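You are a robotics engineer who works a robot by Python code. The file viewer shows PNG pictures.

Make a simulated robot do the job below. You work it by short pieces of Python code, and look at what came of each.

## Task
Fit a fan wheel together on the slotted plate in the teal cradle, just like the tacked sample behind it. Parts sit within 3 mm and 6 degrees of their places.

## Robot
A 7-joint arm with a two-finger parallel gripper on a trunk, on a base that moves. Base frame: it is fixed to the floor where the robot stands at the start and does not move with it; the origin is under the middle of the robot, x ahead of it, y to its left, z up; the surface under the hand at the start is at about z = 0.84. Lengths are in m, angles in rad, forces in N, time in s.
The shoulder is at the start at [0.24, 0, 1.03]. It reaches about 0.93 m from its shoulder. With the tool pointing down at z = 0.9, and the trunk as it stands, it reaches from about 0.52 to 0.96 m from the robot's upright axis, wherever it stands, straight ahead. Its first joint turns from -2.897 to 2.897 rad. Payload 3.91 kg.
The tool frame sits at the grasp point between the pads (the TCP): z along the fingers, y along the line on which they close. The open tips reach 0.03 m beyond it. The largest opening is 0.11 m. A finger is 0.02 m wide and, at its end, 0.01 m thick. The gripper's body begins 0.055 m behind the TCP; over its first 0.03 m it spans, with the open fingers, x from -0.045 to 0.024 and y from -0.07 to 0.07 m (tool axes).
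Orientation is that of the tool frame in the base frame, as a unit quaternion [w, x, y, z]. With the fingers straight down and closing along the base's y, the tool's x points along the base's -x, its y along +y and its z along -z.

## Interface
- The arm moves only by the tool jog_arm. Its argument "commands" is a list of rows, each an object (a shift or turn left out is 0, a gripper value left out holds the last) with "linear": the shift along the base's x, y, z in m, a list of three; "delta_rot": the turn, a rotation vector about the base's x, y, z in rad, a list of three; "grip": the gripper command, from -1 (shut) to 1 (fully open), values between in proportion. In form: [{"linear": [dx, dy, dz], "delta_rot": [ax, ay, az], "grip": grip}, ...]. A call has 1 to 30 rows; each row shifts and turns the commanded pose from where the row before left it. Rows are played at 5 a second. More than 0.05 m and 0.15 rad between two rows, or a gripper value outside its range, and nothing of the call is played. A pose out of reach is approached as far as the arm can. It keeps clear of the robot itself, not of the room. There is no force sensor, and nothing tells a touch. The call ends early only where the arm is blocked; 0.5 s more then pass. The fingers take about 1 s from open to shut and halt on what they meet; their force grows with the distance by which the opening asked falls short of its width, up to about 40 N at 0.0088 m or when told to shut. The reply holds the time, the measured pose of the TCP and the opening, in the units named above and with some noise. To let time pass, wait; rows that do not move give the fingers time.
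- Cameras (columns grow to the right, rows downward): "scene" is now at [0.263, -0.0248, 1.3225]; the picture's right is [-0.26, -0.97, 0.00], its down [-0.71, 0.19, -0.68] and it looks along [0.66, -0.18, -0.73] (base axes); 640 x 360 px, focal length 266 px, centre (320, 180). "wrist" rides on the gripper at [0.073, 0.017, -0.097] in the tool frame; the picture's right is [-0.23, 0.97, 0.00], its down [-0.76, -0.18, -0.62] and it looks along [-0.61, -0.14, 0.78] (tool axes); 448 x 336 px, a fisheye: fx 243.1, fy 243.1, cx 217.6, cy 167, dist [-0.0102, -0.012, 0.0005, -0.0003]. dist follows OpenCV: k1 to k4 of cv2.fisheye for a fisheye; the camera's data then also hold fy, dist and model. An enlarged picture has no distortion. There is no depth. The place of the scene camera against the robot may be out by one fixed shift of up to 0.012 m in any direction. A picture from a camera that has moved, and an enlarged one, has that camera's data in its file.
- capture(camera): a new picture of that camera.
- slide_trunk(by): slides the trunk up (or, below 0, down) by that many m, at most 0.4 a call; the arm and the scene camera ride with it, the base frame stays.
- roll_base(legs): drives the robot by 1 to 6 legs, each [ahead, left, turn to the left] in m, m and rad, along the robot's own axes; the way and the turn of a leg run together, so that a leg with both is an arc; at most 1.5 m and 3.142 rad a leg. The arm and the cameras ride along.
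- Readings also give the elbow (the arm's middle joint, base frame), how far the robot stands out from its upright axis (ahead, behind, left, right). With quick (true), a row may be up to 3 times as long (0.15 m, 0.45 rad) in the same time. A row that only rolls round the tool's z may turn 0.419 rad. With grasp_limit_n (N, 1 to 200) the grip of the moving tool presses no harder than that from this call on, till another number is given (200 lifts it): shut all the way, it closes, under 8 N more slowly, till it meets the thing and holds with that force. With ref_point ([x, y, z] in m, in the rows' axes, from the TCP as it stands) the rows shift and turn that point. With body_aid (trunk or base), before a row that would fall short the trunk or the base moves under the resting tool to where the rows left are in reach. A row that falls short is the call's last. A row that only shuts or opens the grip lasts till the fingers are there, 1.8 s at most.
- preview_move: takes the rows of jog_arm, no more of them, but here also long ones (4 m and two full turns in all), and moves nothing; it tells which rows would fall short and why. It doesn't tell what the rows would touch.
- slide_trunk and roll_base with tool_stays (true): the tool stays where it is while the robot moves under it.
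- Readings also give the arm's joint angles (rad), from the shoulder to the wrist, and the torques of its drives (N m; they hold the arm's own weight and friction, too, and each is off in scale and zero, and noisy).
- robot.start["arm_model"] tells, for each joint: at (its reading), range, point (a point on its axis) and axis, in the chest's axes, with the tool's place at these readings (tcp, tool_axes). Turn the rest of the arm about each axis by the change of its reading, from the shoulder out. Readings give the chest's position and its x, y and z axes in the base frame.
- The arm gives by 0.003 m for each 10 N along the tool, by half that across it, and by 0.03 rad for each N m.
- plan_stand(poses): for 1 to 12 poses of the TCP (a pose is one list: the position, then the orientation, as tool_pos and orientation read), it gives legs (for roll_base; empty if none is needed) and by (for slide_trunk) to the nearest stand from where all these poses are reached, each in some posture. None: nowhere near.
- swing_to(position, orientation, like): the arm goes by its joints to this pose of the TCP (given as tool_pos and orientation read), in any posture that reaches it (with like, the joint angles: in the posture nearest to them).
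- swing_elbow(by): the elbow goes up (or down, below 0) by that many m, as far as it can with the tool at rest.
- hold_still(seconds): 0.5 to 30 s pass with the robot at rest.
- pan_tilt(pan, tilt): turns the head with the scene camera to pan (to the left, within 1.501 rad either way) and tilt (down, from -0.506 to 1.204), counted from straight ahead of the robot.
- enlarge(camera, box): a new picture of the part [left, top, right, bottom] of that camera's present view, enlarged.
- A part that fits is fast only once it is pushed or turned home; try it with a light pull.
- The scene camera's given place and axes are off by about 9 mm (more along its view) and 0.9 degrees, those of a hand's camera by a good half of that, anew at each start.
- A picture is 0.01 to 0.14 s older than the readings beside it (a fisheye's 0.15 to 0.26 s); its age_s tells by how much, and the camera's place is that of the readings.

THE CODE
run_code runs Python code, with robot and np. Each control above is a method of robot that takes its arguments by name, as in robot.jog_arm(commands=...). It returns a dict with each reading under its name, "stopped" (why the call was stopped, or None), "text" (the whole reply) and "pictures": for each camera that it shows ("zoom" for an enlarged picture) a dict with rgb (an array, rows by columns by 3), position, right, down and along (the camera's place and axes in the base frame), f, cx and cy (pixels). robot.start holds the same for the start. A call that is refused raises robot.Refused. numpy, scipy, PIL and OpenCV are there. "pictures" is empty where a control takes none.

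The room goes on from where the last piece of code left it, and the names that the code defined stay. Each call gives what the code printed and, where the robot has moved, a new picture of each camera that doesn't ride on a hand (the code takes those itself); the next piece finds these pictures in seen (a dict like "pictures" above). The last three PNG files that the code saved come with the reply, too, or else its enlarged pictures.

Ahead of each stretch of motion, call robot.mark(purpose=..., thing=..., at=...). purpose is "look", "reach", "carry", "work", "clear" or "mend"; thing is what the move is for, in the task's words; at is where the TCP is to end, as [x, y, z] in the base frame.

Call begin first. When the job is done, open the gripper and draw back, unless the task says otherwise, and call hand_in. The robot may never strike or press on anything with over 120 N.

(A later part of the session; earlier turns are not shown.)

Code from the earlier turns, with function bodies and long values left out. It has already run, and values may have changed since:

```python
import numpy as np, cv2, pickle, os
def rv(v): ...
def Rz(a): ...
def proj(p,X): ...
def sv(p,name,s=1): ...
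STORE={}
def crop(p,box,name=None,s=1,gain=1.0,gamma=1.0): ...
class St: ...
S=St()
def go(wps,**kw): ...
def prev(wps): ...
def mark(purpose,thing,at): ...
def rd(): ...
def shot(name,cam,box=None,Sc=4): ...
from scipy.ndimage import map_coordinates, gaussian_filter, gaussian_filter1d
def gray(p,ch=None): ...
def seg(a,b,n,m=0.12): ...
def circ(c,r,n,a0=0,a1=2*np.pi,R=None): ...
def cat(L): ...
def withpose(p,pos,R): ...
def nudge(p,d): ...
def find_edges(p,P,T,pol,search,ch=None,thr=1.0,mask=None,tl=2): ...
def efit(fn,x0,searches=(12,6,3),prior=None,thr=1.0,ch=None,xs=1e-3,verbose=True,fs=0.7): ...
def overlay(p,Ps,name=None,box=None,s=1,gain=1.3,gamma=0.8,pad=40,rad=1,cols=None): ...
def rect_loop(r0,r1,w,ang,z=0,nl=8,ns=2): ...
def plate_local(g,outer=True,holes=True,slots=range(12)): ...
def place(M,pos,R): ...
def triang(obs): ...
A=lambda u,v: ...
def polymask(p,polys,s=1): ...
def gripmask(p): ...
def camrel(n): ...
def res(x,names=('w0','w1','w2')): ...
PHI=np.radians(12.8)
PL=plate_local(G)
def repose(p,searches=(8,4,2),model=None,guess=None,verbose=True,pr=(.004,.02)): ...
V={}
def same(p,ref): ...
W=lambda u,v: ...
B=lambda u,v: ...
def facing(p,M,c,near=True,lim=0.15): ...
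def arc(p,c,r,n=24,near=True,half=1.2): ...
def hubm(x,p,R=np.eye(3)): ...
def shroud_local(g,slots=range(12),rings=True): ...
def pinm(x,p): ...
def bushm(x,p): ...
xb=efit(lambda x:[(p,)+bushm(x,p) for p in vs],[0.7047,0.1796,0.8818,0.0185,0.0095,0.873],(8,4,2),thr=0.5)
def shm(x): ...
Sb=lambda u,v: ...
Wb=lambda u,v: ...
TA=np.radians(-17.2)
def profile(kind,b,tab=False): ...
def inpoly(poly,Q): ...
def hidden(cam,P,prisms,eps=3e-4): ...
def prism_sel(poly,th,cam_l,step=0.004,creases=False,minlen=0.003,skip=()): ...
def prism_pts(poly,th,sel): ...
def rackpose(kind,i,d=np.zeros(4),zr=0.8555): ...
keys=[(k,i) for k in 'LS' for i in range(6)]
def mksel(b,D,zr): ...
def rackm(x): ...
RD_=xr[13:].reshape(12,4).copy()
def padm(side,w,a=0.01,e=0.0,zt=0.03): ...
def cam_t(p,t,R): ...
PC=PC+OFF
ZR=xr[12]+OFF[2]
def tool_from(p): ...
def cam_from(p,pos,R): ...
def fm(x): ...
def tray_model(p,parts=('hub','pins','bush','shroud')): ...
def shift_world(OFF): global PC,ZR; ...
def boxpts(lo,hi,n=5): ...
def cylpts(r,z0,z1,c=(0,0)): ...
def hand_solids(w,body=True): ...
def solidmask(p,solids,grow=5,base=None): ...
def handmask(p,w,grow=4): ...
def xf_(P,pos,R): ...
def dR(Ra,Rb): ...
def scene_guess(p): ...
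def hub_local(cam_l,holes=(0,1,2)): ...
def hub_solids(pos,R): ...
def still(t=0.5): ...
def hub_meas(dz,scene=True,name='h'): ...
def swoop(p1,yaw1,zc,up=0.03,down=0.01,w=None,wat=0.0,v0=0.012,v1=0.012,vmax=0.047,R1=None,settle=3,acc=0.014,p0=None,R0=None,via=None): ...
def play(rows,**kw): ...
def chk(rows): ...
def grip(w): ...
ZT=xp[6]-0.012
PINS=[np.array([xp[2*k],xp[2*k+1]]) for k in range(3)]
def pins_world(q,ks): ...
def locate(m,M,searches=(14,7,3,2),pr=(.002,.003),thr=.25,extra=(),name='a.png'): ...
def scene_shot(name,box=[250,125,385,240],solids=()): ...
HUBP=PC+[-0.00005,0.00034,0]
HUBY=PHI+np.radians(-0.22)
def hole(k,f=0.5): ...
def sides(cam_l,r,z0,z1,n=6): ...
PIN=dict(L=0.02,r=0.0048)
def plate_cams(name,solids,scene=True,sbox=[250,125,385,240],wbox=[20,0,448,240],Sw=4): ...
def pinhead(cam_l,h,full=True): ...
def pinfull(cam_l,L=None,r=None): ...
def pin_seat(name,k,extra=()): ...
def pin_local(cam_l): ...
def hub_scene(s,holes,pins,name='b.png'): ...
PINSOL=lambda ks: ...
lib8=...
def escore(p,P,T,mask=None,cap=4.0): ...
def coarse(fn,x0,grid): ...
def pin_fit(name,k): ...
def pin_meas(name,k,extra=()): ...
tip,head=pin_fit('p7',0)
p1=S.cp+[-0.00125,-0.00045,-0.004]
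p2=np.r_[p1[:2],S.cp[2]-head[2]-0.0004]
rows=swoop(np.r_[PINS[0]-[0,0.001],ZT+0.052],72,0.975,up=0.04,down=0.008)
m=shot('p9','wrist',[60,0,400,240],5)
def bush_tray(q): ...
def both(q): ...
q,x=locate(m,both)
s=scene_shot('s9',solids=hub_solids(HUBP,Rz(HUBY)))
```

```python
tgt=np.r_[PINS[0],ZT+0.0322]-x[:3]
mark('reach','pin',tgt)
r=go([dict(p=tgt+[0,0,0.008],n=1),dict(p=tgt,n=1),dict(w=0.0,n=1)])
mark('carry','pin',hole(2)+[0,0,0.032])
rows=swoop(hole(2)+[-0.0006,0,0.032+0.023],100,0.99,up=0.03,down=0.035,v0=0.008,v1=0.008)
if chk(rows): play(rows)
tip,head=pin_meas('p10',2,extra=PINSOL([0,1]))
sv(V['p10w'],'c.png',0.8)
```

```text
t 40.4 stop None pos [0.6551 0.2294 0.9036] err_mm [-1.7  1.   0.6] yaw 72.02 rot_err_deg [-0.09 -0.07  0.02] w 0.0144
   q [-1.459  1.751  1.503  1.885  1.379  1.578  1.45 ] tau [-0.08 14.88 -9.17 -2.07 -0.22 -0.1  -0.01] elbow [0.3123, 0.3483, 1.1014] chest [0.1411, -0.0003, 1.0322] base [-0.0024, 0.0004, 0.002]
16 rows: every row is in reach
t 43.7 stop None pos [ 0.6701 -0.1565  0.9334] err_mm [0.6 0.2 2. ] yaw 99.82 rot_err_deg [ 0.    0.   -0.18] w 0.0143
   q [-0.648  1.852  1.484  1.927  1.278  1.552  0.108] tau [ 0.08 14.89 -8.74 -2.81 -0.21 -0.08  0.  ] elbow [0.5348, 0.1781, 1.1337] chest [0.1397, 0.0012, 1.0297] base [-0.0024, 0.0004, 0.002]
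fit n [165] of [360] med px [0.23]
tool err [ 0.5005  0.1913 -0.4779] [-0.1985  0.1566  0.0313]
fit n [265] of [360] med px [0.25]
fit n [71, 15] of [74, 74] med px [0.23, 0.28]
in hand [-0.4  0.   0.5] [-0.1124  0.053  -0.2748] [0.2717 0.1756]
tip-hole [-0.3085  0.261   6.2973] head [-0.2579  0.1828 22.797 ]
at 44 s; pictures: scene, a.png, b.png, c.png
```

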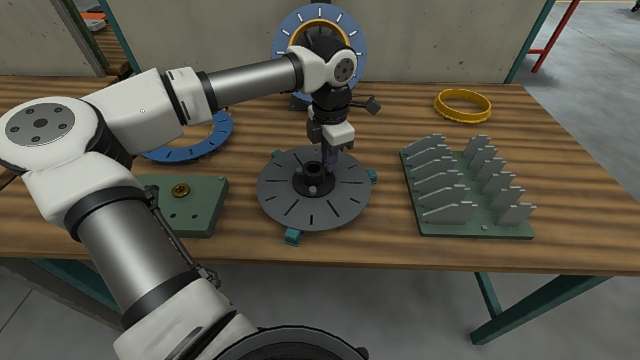

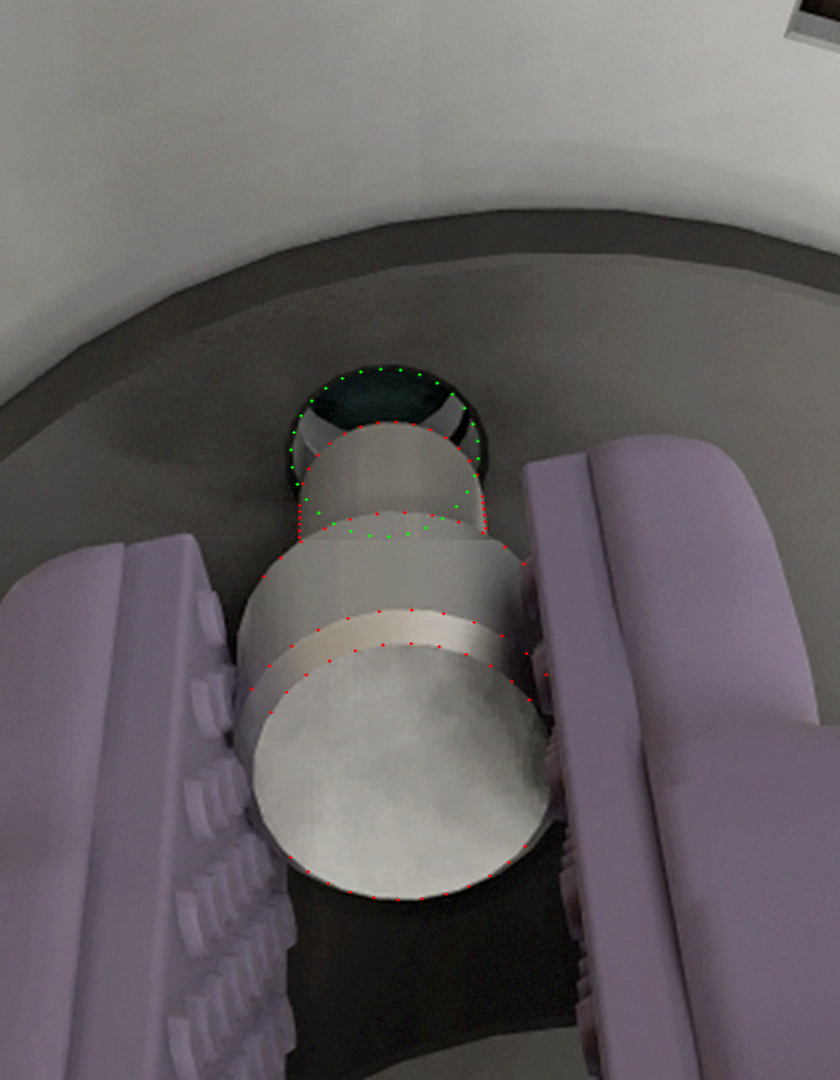

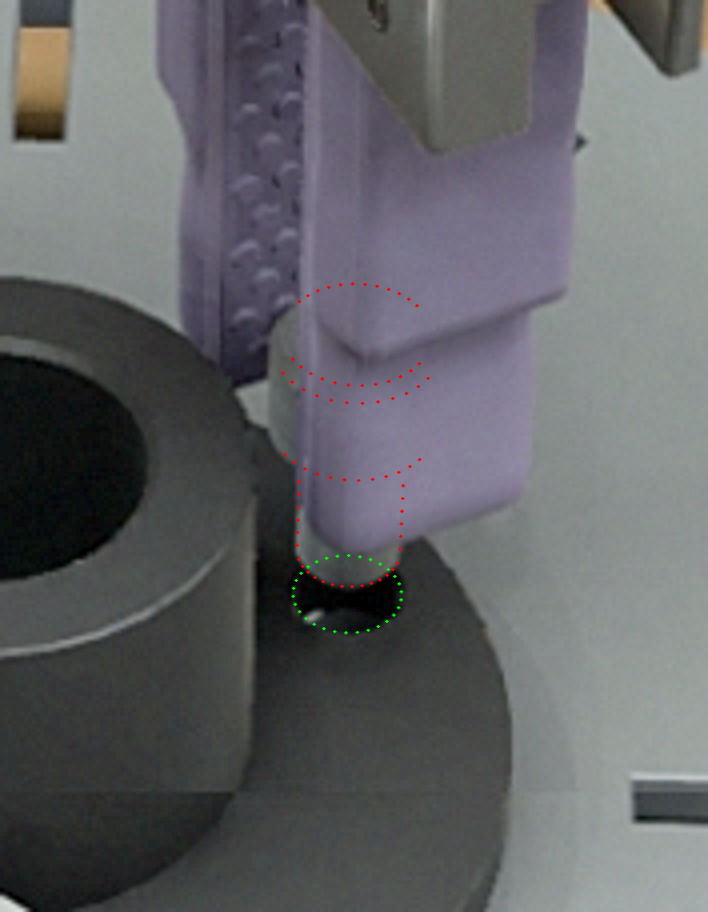

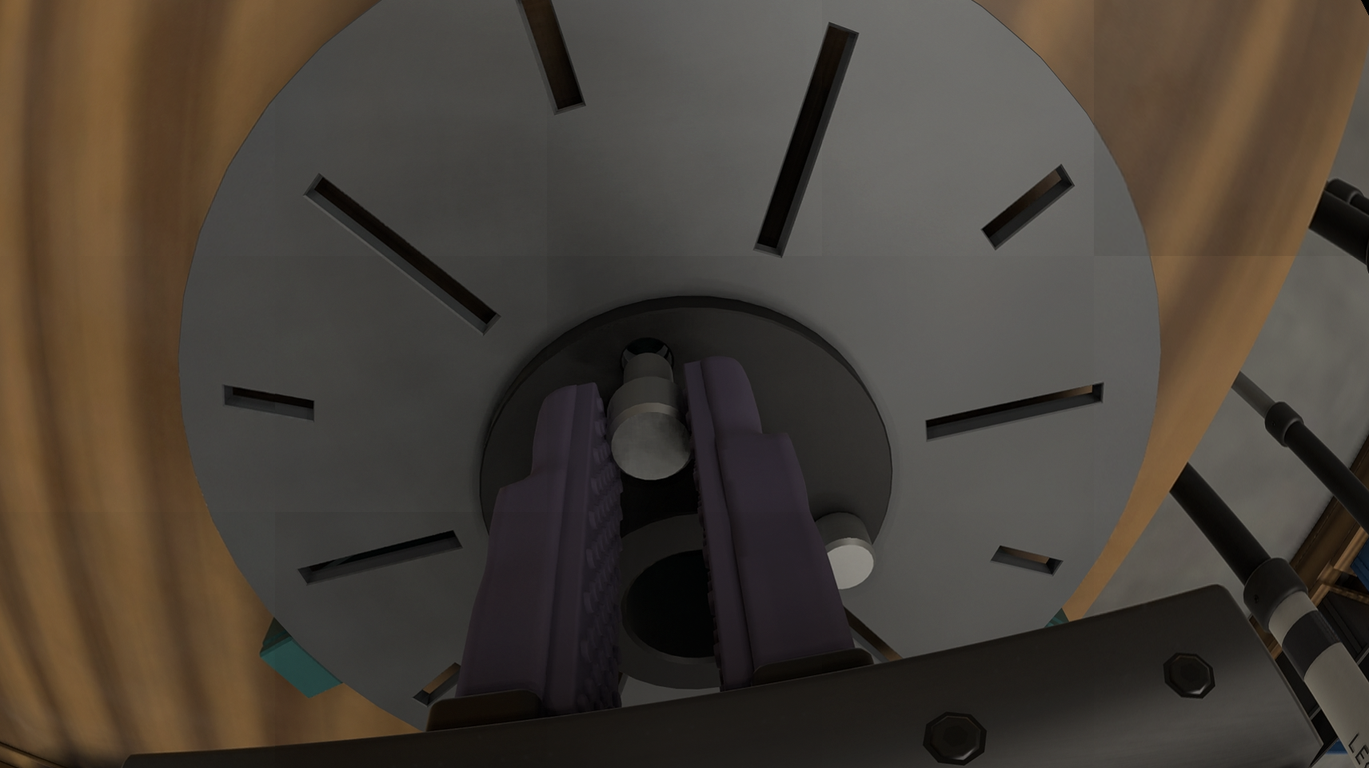

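```python
p1=S.cp+[0.00025,-0.00025,-0.003]; p2=np.r_[p1[:2],S.cp[2]-head[2]-0.001]
mark('work','pin',p2)
r=go([dict(p=p1,n=1),dict(p=p2,n=6),dict(n=3)])
pin_seat('p11',2,PINSOL([0,1]))
```

```text
t 45.8 stop None pos [ 0.6695 -0.1564  0.9094] err_mm [-0.2  0.6  1.8] yaw 99.82 rot_err_deg [ 0.    0.   -0.18] w 0.0143
   q [-0.644  1.827  1.524  1.943  1.316  1.522  0.099] tau [ 0.01 13.55 -7.44 -2.21 -0.26 -0.13 -0.03] elbow [0.536, 0.1831, 1.1233] chest [0.1395, 0.0013, 1.0298] base [-0.0024, 0.0004, 0.002]
fit n [162] of [360] med px [0.24]
tool err [0.5592 0.415  1.1454] [-0.1712  0.0706  0.0042]
tcp over flange [ 0.2092  0.165  32.3484]
fit n [46] of [48] med px [0.22]
pin off [0.1181 0.0929 0.6618]
at 46 s; pictures: scene, a.png
```

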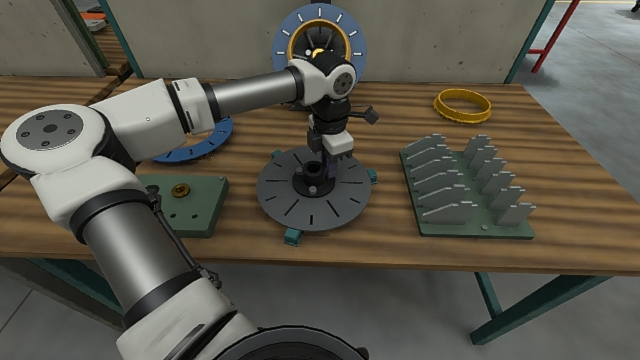

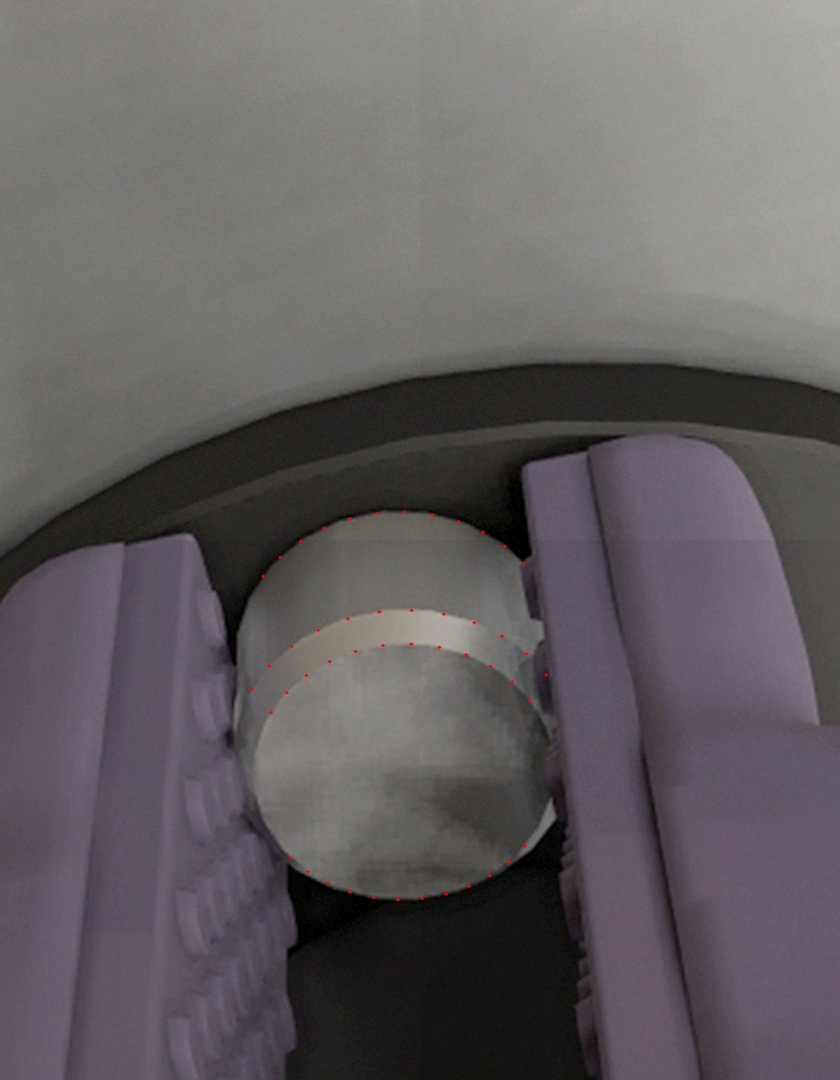

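```python
mark('clear','pin',S.cp+[0,0,0.04])
play(grip(0.028))
mark('reach','brass bush',np.r_[xb[:2],ZT+0.031])
rows=swoop(np.r_[xb[:2]-[0,0.0007],ZT+0.05],88,0.98,up=0.045,down=0.008,w=0.052,wat=0.25)
if chk(rows): play(rows)
m=shot('b1','wrist',[60,0,400,240],5)
q,x=locate(m,bush_tray)
s=scene_shot('s10',solids=hub_solids(HUBP,Rz(HUBY)))
xx=hub_scene(s,(),(0,1,2))
# bush sleeve length from the earlier look down its bore
p=V['w2b']; c=np.array(xb[:2]); d=c-p['position'][:2]; d/=np.linalg.norm(d)
zz=np.arange(0.008,-0.04,-0.001); P=np.c_[np.tile(c+d*0.01,(len(zz),1)),ZT+zz]; uv=proj(p,P)
print(np.c_[zz*1e3,[p['rgb'][int(v),int(u)] for u,v in uv]].round().astype(int).T)
```

```text
t 46.6 stop None pos [ 0.669  -0.1569  0.9075] err_mm [-0.7  0.1 -0.1] yaw 99.82 rot_err_deg [ 0.    0.   -0.18] w 0.0283
   q [-0.644  1.826  1.525  1.944  1.318  1.52   0.099] tau [ 0.11 14.15 -8.17 -2.35 -0.22 -0.08 -0.03] elbow [0.54, 0.1824, 1.1232] chest [0.1396, 0.0012, 1.0297] base [-0.0024, 0.0004, 0.002]
14 rows: every row is in reach
t 49.5 stop None pos [0.7062 0.1719 0.9209] err_mm [-0.5 -1.  -0.1] yaw 88.06 rot_err_deg [-0.25 -0.24  0.06] w 0.0527
   q [-1.26   1.696  1.424  1.785  1.414  1.681  1.061] tau [ 0.14 16.74 -9.23 -1.42 -0.22 -0.12 -0.05] elbow [0.3822, 0.328, 1.0822] chest [0.1397, 0.0012, 1.0297] base [-0.0024, 0.0004, 0.002]
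fit n [81] of [84] med px [0.4]
tool err mm [ 0.838  -0.0134  1.0121] deg [-0.0356 -0.0006 -0.0001]
fit n [294] of [360] med px [0.22]
fit n [128] of [146] med px [0.28]
hub [0.0486 0.2482] -0.00016387062208917495
fit n [47] of [48] med px [0.12]
pin 0 [0.0174 0.0774 0.2157]
fit n [47] of [48] med px [0.17]
pin 1 [0.0284 0.1331 0.868 ]
fit n [48] of [48] med px [0.12]
pin 2 [0.0315 0.0869 0.4617]
[[  8   7   6   5   4   3   2   1   0  -1  -2  -3  -4  -5  -6  -7  -8  -9 -10 -11 -12 -13 -14 -15 -16 -17 -18 -19 -20 -21 -22 -23 -24 -25 -26 -27 -28 -29 -30
  -31 -32 -33 -34 -35 -36 -37 -38 -39]
 [ 41  37  36  35  36  33  33  31  52  27  30  29  27  28  25  25  26  24  24  25  23  23  23  24  22  22  22  22  21  23  22  21  21  22  22  22  20  19   8
   13  16  15  16  16  16  17  16  25]
 [ 22  21  20  19  20  19  19  17  37  15  18  16  15  14  14  14  15  14  15  14  14  14  13  13  13  11  12  12  11  11  12  13  10  12  11  10   9  10   5
    8  11  10  11  10  12  11  10  16]
 [  0   3   2   1   3   2   3   0  13   0   3   2   1   2   1   2   2   2   2   3   2   2   2   4   2   2   2   2   2   3   1   1   0   2   1   1   1   3   1
    5   6   4   4   5   5   6   5   4]]
at 50 s; pictures: scene, a.png, b.png
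```

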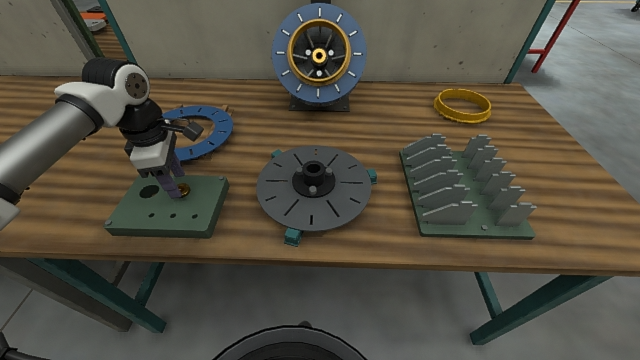

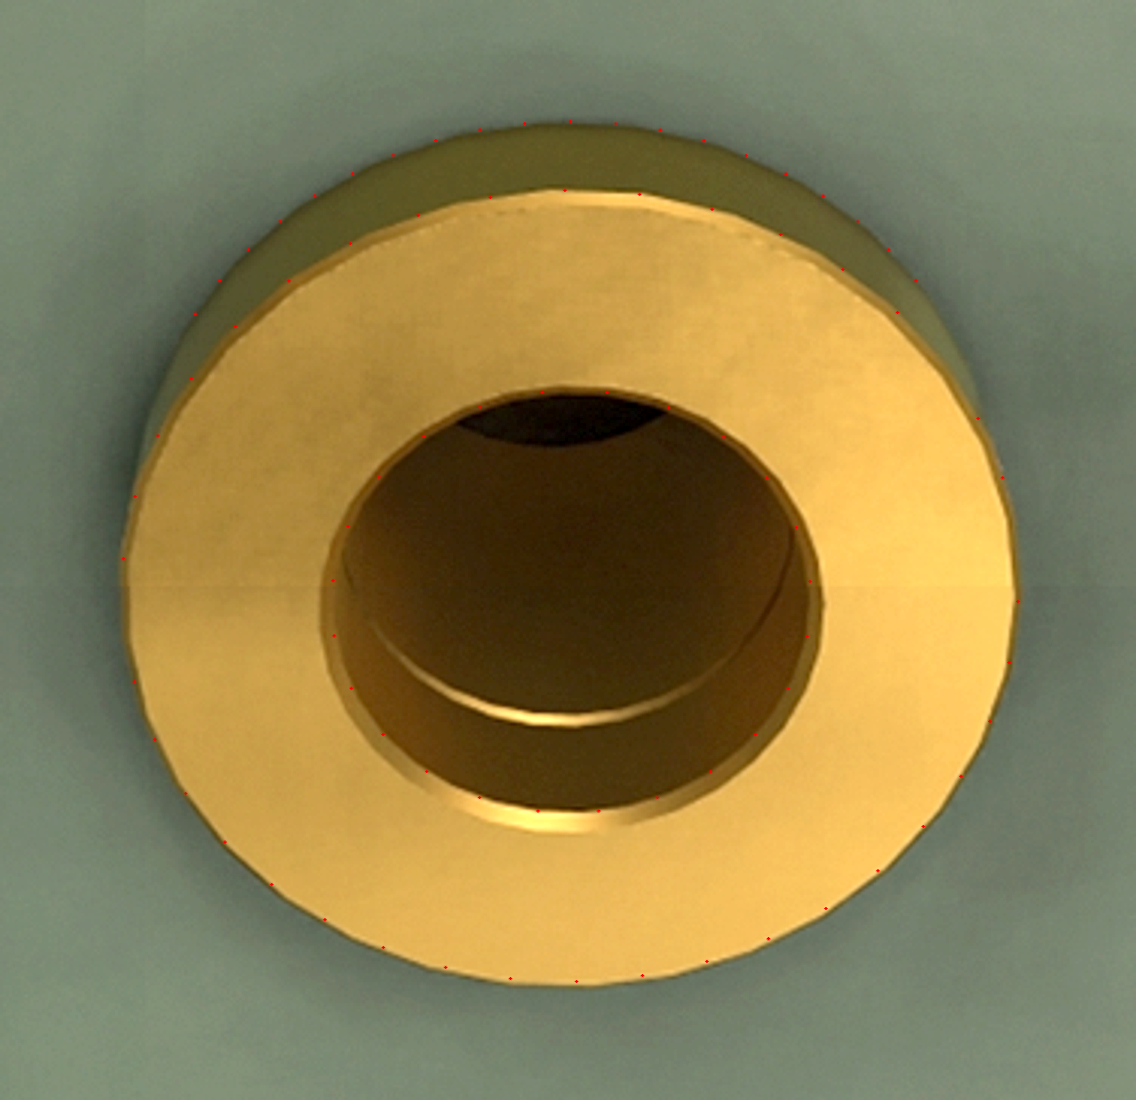

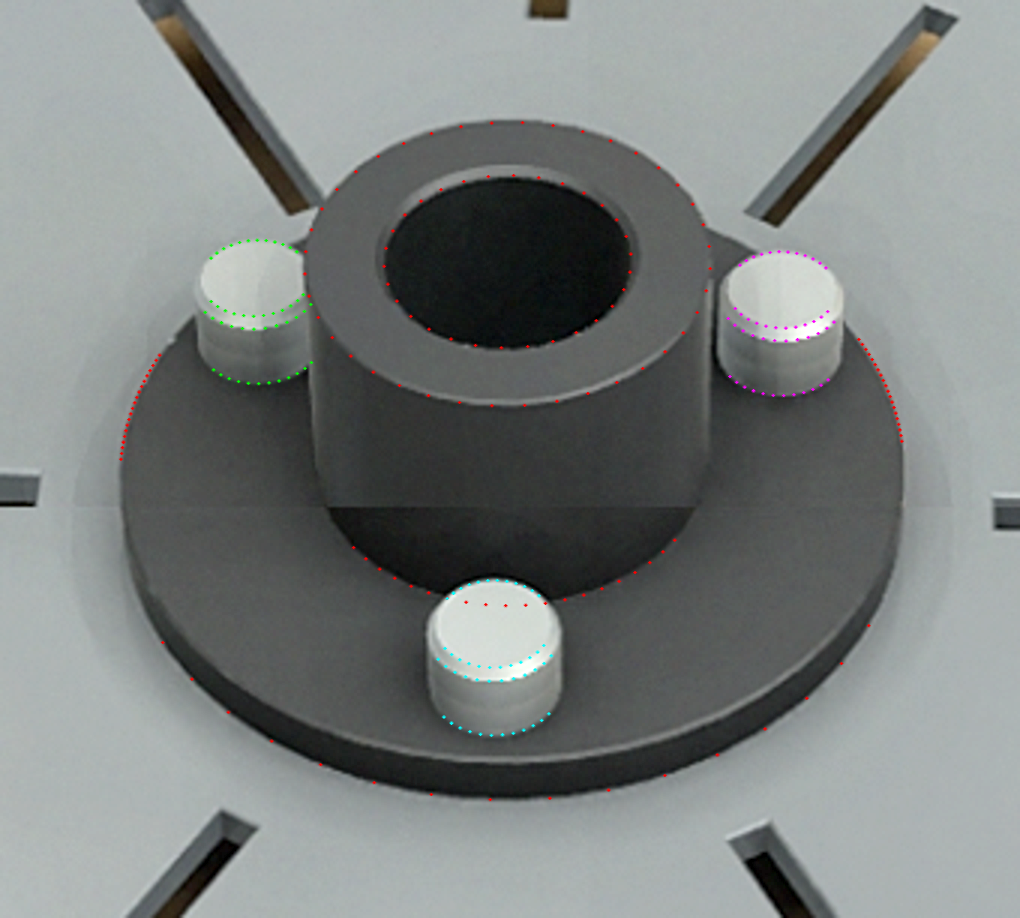

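```python
HUBP=PC+[0.00003,0.00027,0]; ZH=PC[2]+0.0442
tgt=np.r_[xb[:2],ZT+0.0315]-x[:3]*[1,1,0.8]
mark('reach','brass bush',tgt)
r=go([dict(p=tgt+[0,0,0.007],n=1),dict(p=tgt,n=1),dict(w=0.0,n=1)])
mark('carry','brass bush',np.r_[HUBP[:2],ZH+0.0315])
rows=swoop(np.r_[HUBP[:2]+[-0.0006,0],ZH+0.0315+0.036],80,1.0,up=0.038,down=0.006,v0=0.008,v1=0.008,acc=0.008)
if chk(rows): play(rows)
cams=plate_cams('b2',hub_solids(HUBP,Rz(HUBY))+PINSOL([0,1,2])+[cylpts(.02,ZH,ZH+.045,HUBP)],sbox=[250,110,385,240])
sv(cams[0],'a.png',0.8); crop(cams[1],[200,100,600,550],'b.png',2.5,gain=1.6)
```

```text
t 51.3 stop None pos [0.7058 0.1731 0.903 ] err_mm [-0.  -0.5  1.3] yaw 88.06 rot_err_deg [-0.08  0.24  0.06] w 0.0362
   q [-1.262  1.674  1.456  1.798  1.44   1.66   1.059] tau [-0.19 16.07 -9.06 -1.13 -0.13 -0.2  -0.03] elbow [0.3815, 0.3316, 1.0724] chest [0.1397, 0.0012, 1.0297] base [-0.0024, 0.0004, 0.002]
16 rows: every row is in reach
t 54.6 stop None pos [ 0.6592 -0.118   0.9806] err_mm [-1.7  0.4  0.5] yaw 80.18 rot_err_deg [-0.01 -0.16  0.18] w 0.0362
   q [-0.764  1.913  1.379  1.948  1.187  1.614  0.517] tau [-0.12 14.1  -9.27 -3.52 -0.2  -0.15 -0.01] elbow [0.5084, 0.2076, 1.1577] chest [0.1409, 0.0007, 1.0293] base [-0.0024, 0.0004, 0.002]
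fit n [177] of [360] med px [0.44]
tool err [ 0.1697 -0.0629 -0.3073] [-0.042   0.0013  0.3514]
fit n [274] of [360] med px [0.18]
at 55 s; pictures: scene, a.png, b.png
```

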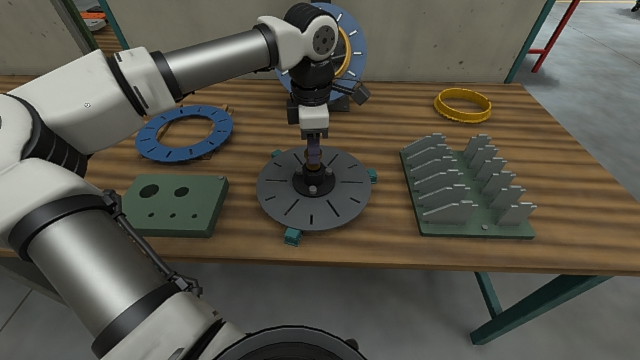

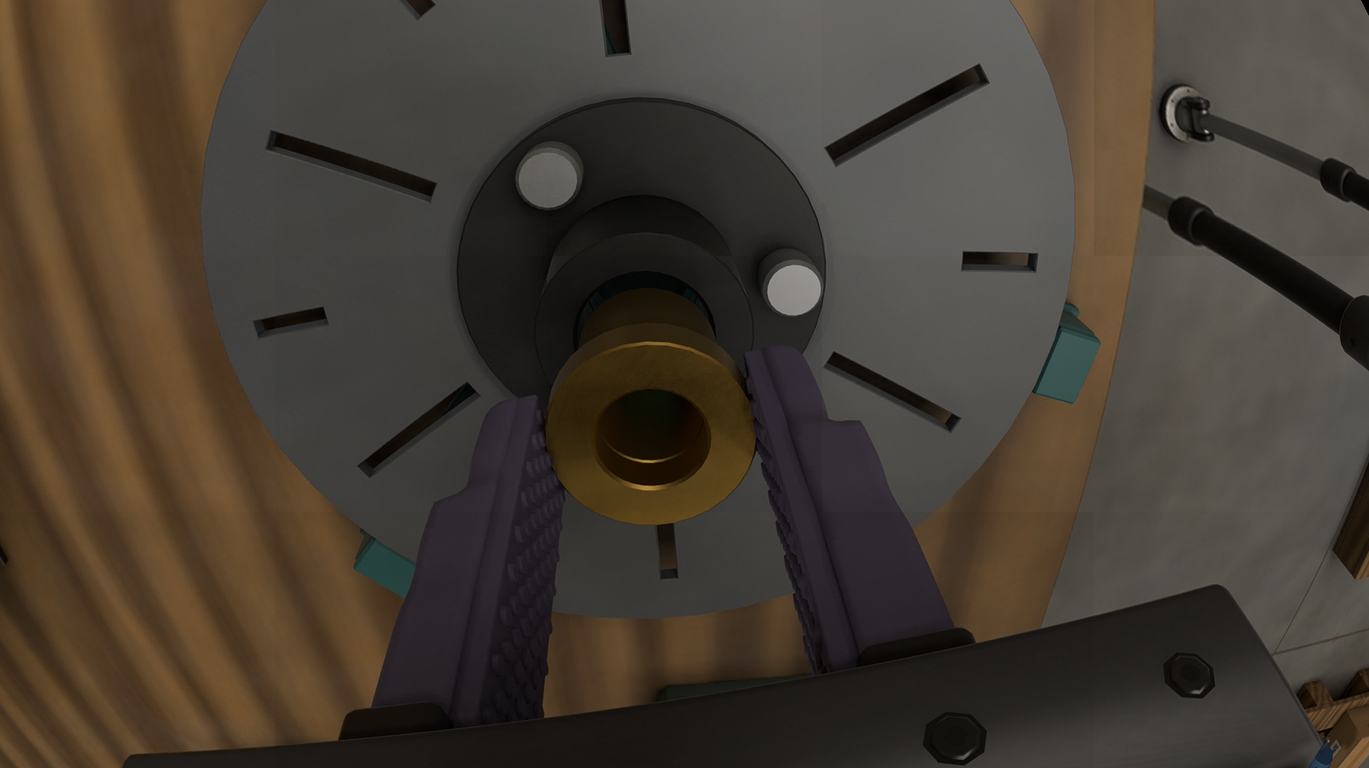

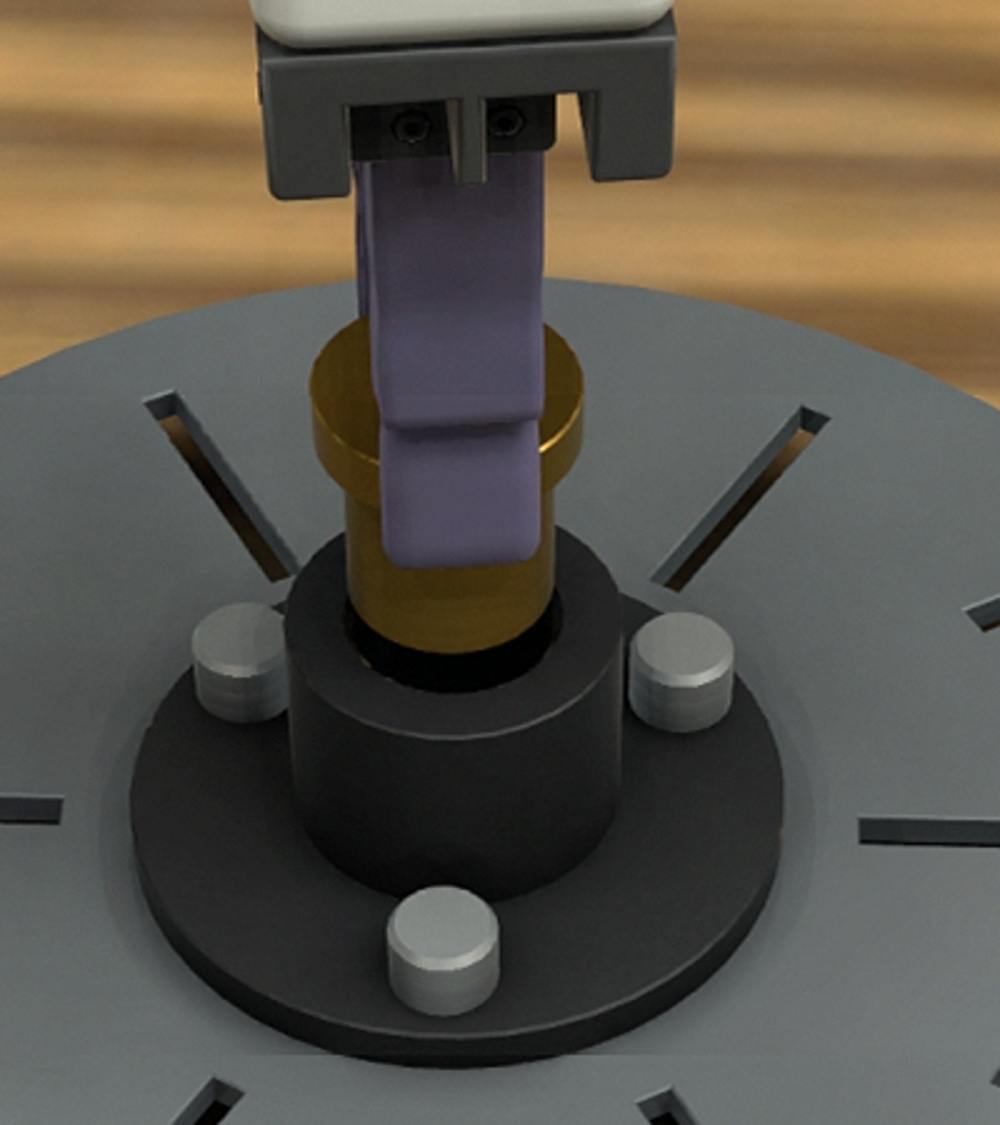

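```python
def bush_local(cam_l,L=0.0295,r=0.0146):
    p={'position':cam_l}; el=np.hypot(*cam_l[:2])/cam_l[2]; zs=-min(L*0.8,np.sqrt(0.019**2-r**2)/el+0.001)
    return cat([arc(p,[0,0,0.0085],0.0188,30,False,1.2)+(0,),arc(p,[0,0,0.008],0.019,24,True,1.1)+(0,),arc(p,[0,0,0.008],0.01,16,False,1.3)+(0,),arc(p,[0,0,0.0006],0.019,24,True,1.1)+(0,),arc(p,[0,0,-L],r,24,True,1.3)+(0,)]+sides(cam_l,r,zs,-L,8))
def bush_fit(cams):
    p0=S.tp+S.tR@[0,0,0.0315]
    def fn(x): return [(p,)+place(bush_local(p['position']-p0,x[5],x[6]),p0+S.tR@x[:3],rv([x[3],x[4],0]))+(dict(mask=p['hm']),) for p in cams]
    x0=coarse(fn,[0,0,0,0,0,0.0295,0.0146],{0:np.arange(-2,2.1,.4)*1e-3,2:np.arange(-1,1.1,.5)*1e-3})
    x=efit(fn,x0,(4,3,2),thr=.2,prior=lambda x:np.r_[x[:3]/.001,x[3:5]/.01]); print(x[:3]*1e3,np.degrees(x[3:5]),x[5:]*1e3)
    hd=p0+S.tR@x[:3]; tip=hd+rv([x[3],x[4],0])@[0,0,-x[5]]; c=np.r_[HUBP[:2],ZH]; print('tip',(tip-c)*1e3,'flange',(hd-c)*1e3)
    M=fn(x); Hm=[place(hub_local(p['position']-HUBP,()),HUBP,np.eye(3))[0] for p in cams]
    overlay(cams[0],[M[0][1],Hm[0],place(PL,PC,Rz(PHI))[0]],'a.png',box=[300,50,1300,800],s=1.5,gain=2); overlay(cams[1],[M[1][1],Hm[1]],'b.png',s=3,gain=2)
    return tip-c,hd-c
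tip,head=bush_fit(cams)
```

```text
fit n [124, 62] of [134, 134] med px [0.43, 0.21]
[-0.3153  0.0192 -0.7022] [0.0237 0.204 ] [28.6537 14.9972]
tip [-0.499   0.2405  7.7411] flange [-0.397   0.2286 36.3946]
at 55 s; pictures: a.png, b.png
```

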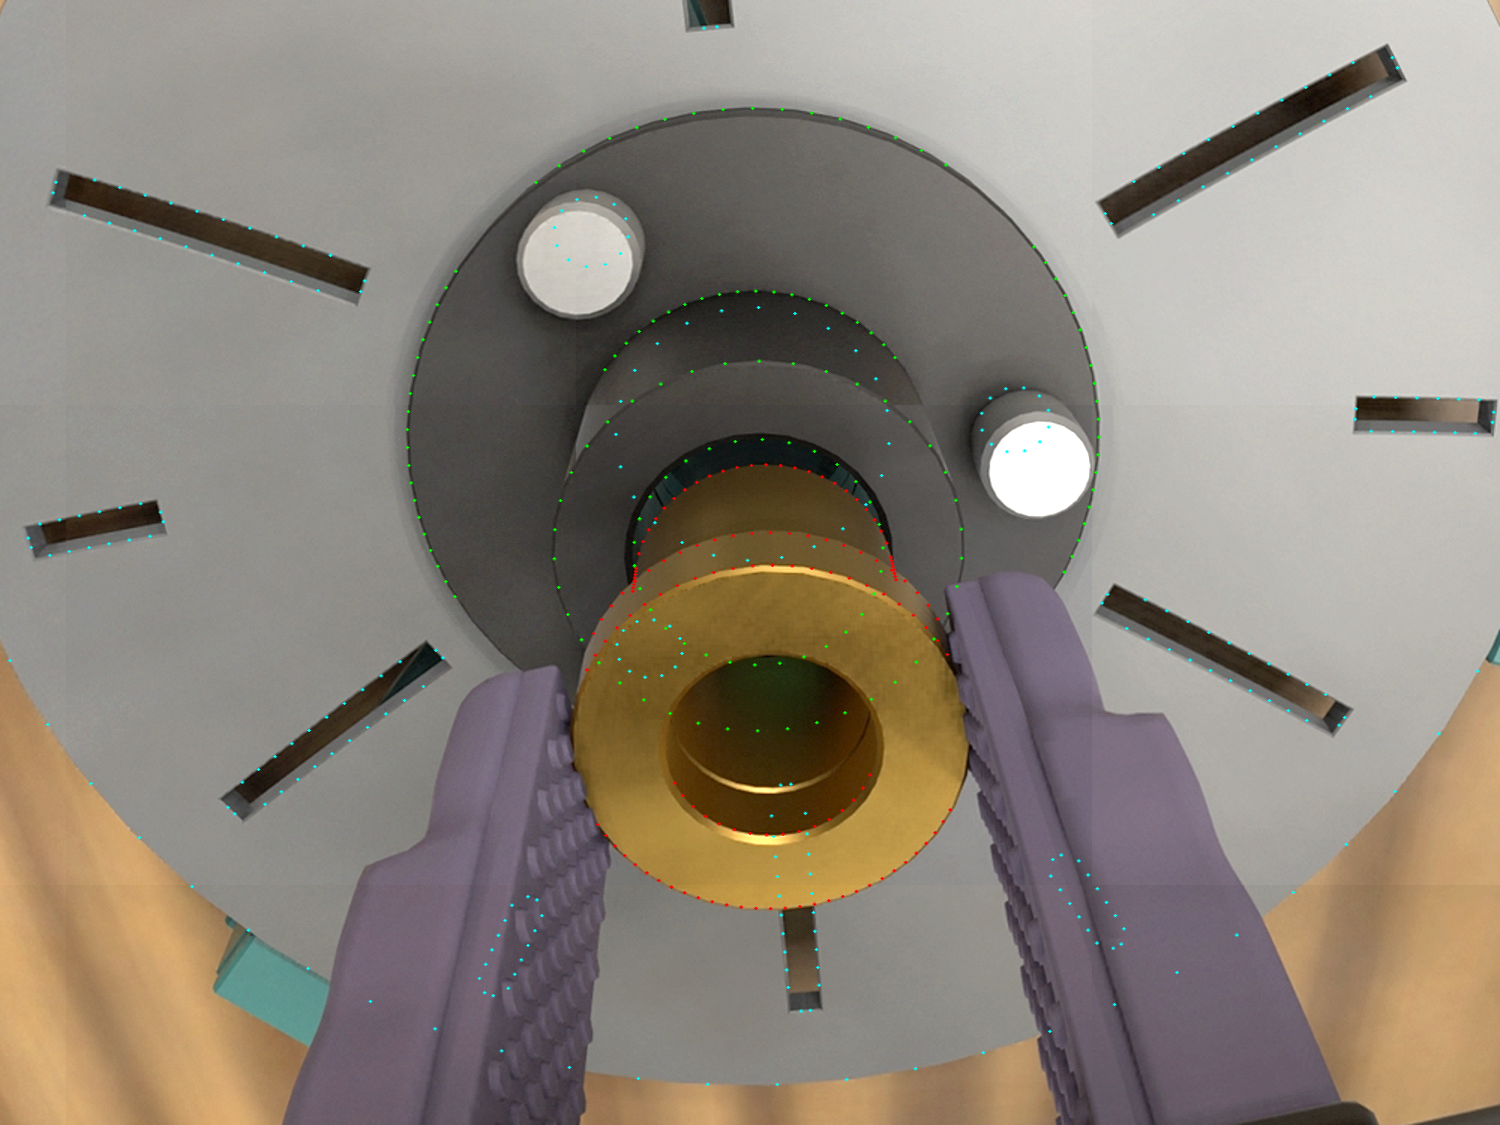

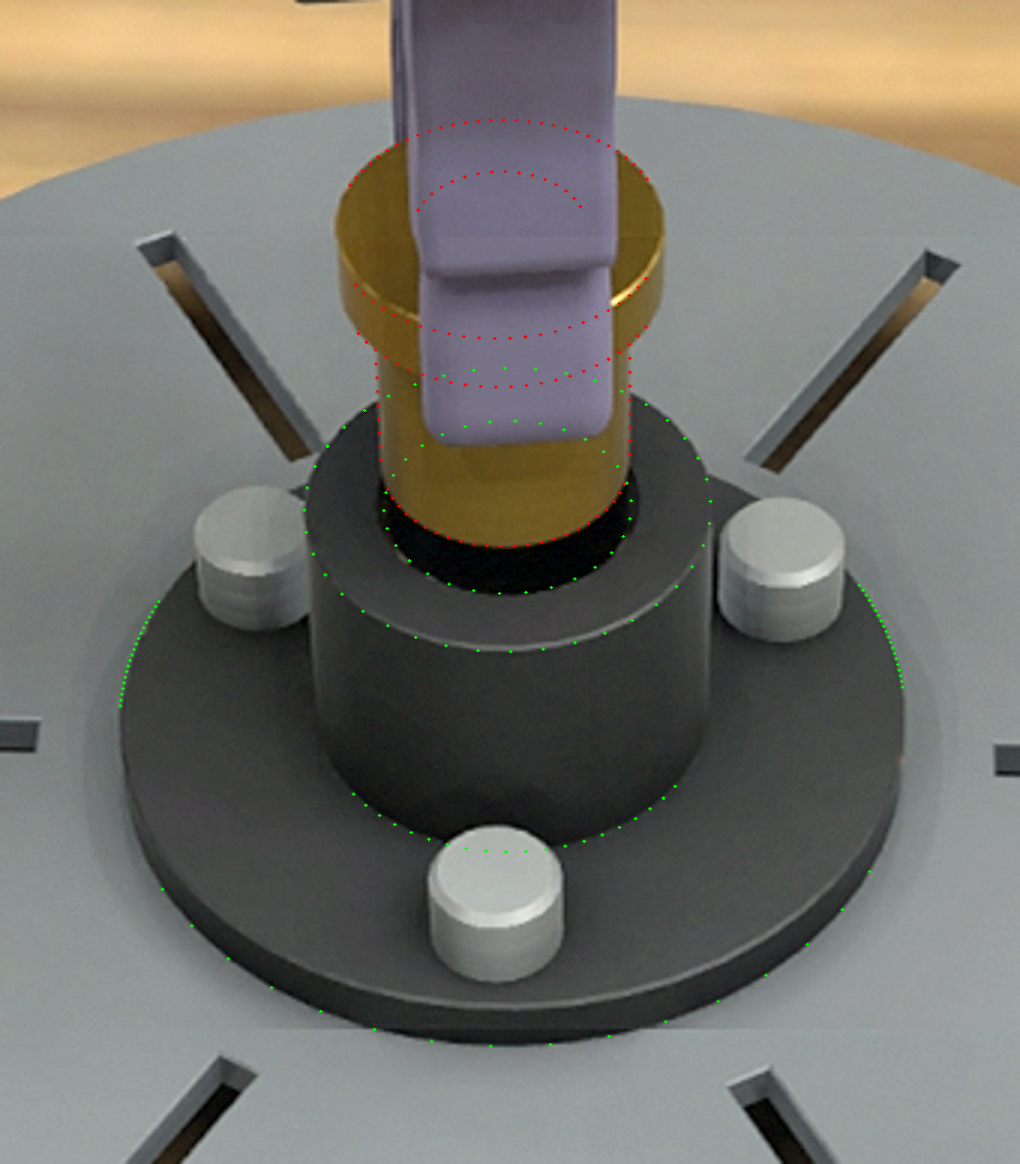

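```python
p1=S.cp+[0.00045,-0.00022,-0.004]; p2=np.r_[p1[:2],S.cp[2]-head[2]-0.001]
mark('work','brass bush',p2)
r=go([dict(p=p1,n=1),dict(p=p1+[0,0,-0.007],n=2),dict(p=p2,n=6),dict(n=3)])
cams=plate_cams('b3',hub_solids(HUBP,Rz(HUBY))+PINSOL([0,1,2])+[cylpts(.02,ZH,ZH+.01,HUBP)],sbox=[250,110,385,240])
c=np.r_[HUBP[:2],ZH]; print((S.tp-c)*1e3)
def bush_top(cam_l):
    p={'position':cam_l}
    return cat([arc(p,[0,0,0.0085],0.0188,30,False,1.2)+(0,),arc(p,[0,0,0.008],0.019,24,True,1.1)+(0,),arc(p,[0,0,0.008],0.01,16,False,1.3)+(0,),arc(p,[0,0,0.0006],0.019,24,True,1.1)+(0,)])
fn=lambda x:[(p,)+place(bush_top(p['position']-c),c+x,np.eye(3))+(dict(mask=p['hm']),) for p in cams]
x=efit(fn,coarse(fn,np.zeros(3),{2:np.arange(-1,8,.3)*1e-3}),(4,3,2),thr=.2); print('bush',x*1e3)
M=fn(x); overlay(cams[0],M[0][1],'a.png',s=2,gain=2,pad=100); overlay(cams[1],M[1][1],'b.png',s=3,gain=2,pad=90)
```

```text
t 57.1 stop None pos [ 0.66   -0.1187  0.9455] err_mm [-1.4 -0.   2.8] yaw 80.18 rot_err_deg [-0.01 -0.16  0.18] w 0.0362
   q [-0.764  1.871  1.44   1.988  1.248  1.562  0.499] tau [ 0.1  13.25 -7.46 -2.74 -0.24 -0.07 -0.02] elbow [0.5107, 0.2121, 1.1392] chest [0.1407, 0.0008, 1.0294] base [-0.0024, 0.0004, 0.002]
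fit n [172] of [360] med px [0.34]
tool err [-0.1833  0.1952  1.033 ] [-0.2025 -0.0434  0.3517]
fit n [272] of [360] med px [0.18]
[-0.3333 -0.0248 31.1383]
fit n [85, 14] of [94, 94] med px [0.27, 1.16]
bush [-0.2406  0.3063  0.2773]
at 57 s; pictures: scene, a.png, b.png
```

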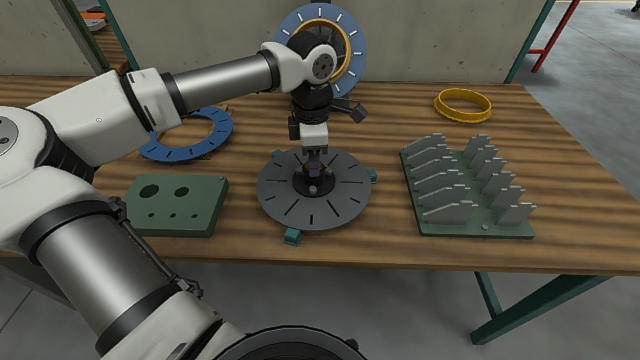

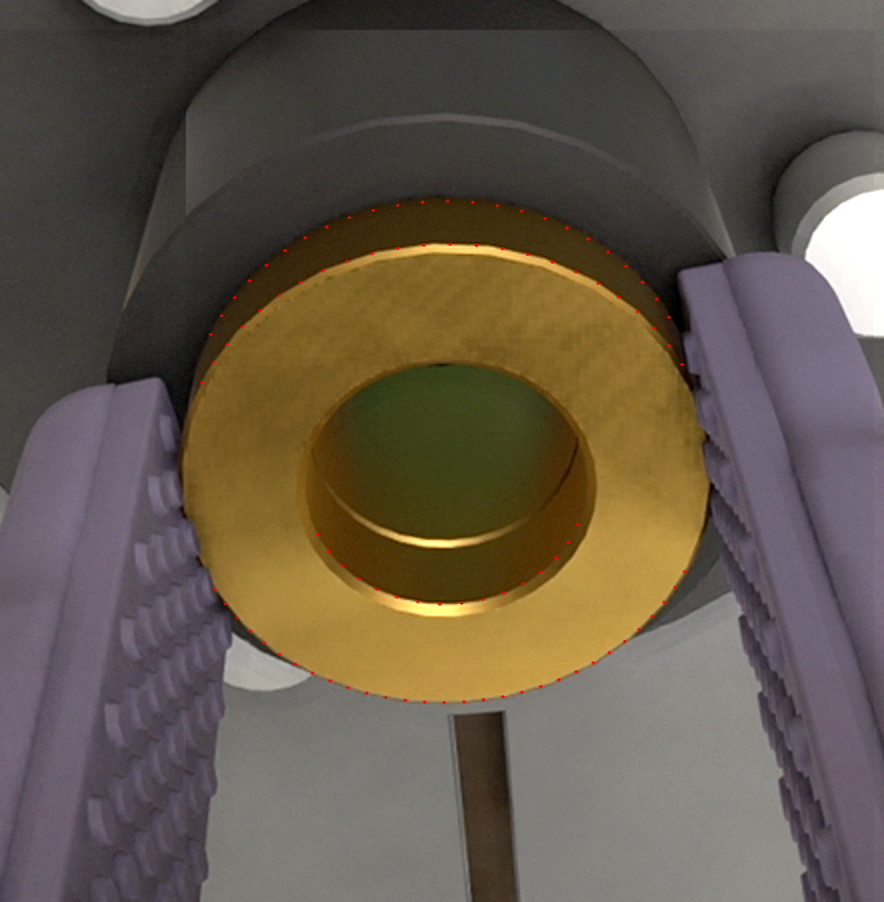

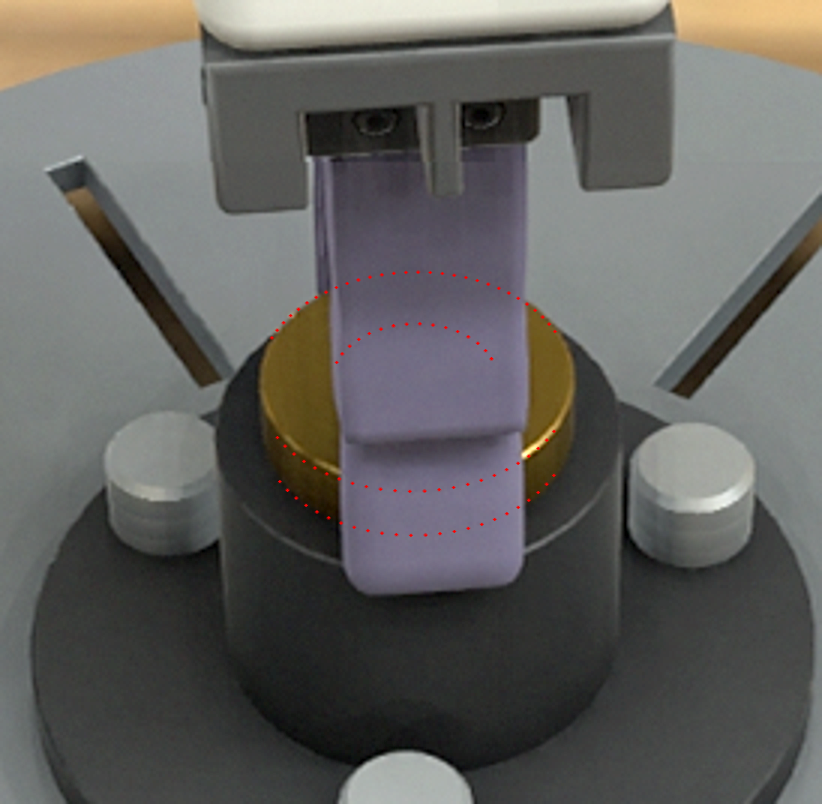

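```python
RG={'L':0.100,'S':0.106}; ZG=0.060
def rp(kind,i): return rackpose(kind,i,RD_[keys.index((kind,i))]*[1,1,0,0],ZR)
def grasp_pt(kind,i):
    pos,R=rp(kind,i); return pos+R@[RG[kind],0,ZG]
YR=np.degrees(TA)+90; print(YR,[grasp_pt(k,i) for k,i in keys])
RACK=list(keys); PLACED={}
mark('clear','brass bush',S.cp+[0,0,0.02])
play(grip(0.05))
g=grasp_pt('L',0); mark('reach','long blade',g)
rows=swoop(g+[0,0,0.051],YR,0.99,up=0.015,down=0.006,w=0.018,wat=0.15)
if chk(rows): play(rows)
m=shot('r0','wrist',[20,0,448,240],4); sv(m,'a.png',0.9)
```

```text
72.8 [array([ 0.4847, -0.3671,  0.9133]), array([ 0.5251, -0.3796,  0.9133]), array([ 0.5653, -0.392 ,  0.9133]), array([ 0.6056, -0.4044,  0.9133]), array([ 0.6458, -0.4169,  0.9133]), array([ 0.6862, -0.4293,  0.9133]), array([ 0.4505, -0.478 ,  0.9133]), array([ 0.4908, -0.4905,  0.9133]), array([ 0.5311, -0.5029,  0.9133]), array([ 0.5713, -0.5154,  0.9133]), array([ 0.6114, -0.5278,  0.9133]), array([ 0.6515, -0.5402,  0.9133])]
t 57.9 stop None pos [ 0.6599 -0.1181  0.9424] err_mm [-1.5  0.6 -0.3] yaw 80.18 rot_err_deg [-0.01 -0.16  0.18] w 0.0502
   q [-0.764  1.869  1.442  1.988  1.248  1.56   0.499] tau [-0.06 13.93 -8.23 -2.66 -0.1  -0.13 -0.07] elbow [0.5126, 0.2147, 1.1371] chest [0.1408, 0.0007, 1.0293] base [-0.0024, 0.0004, 0.002]
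13 rows: every row is in reach
t 60.6 stop None pos [ 0.4835 -0.367   0.9647] err_mm [-1.2  0.1  0.4] yaw 73.01 rot_err_deg [-0.16  0.02  0.21] w 0.0184
   q [-0.052  1.929  1.436  1.953  1.19   1.555 -0.052] tau [-0.09 13.44 -8.3  -3.06 -0.1  -0.2   0.02] elbow [0.5768, -0.0167, 1.1621] chest [0.1392, 0.0001, 1.0307] base [-0.0024, 0.0004, 0.002]
at 61 s; pictures: scene, a.png
```

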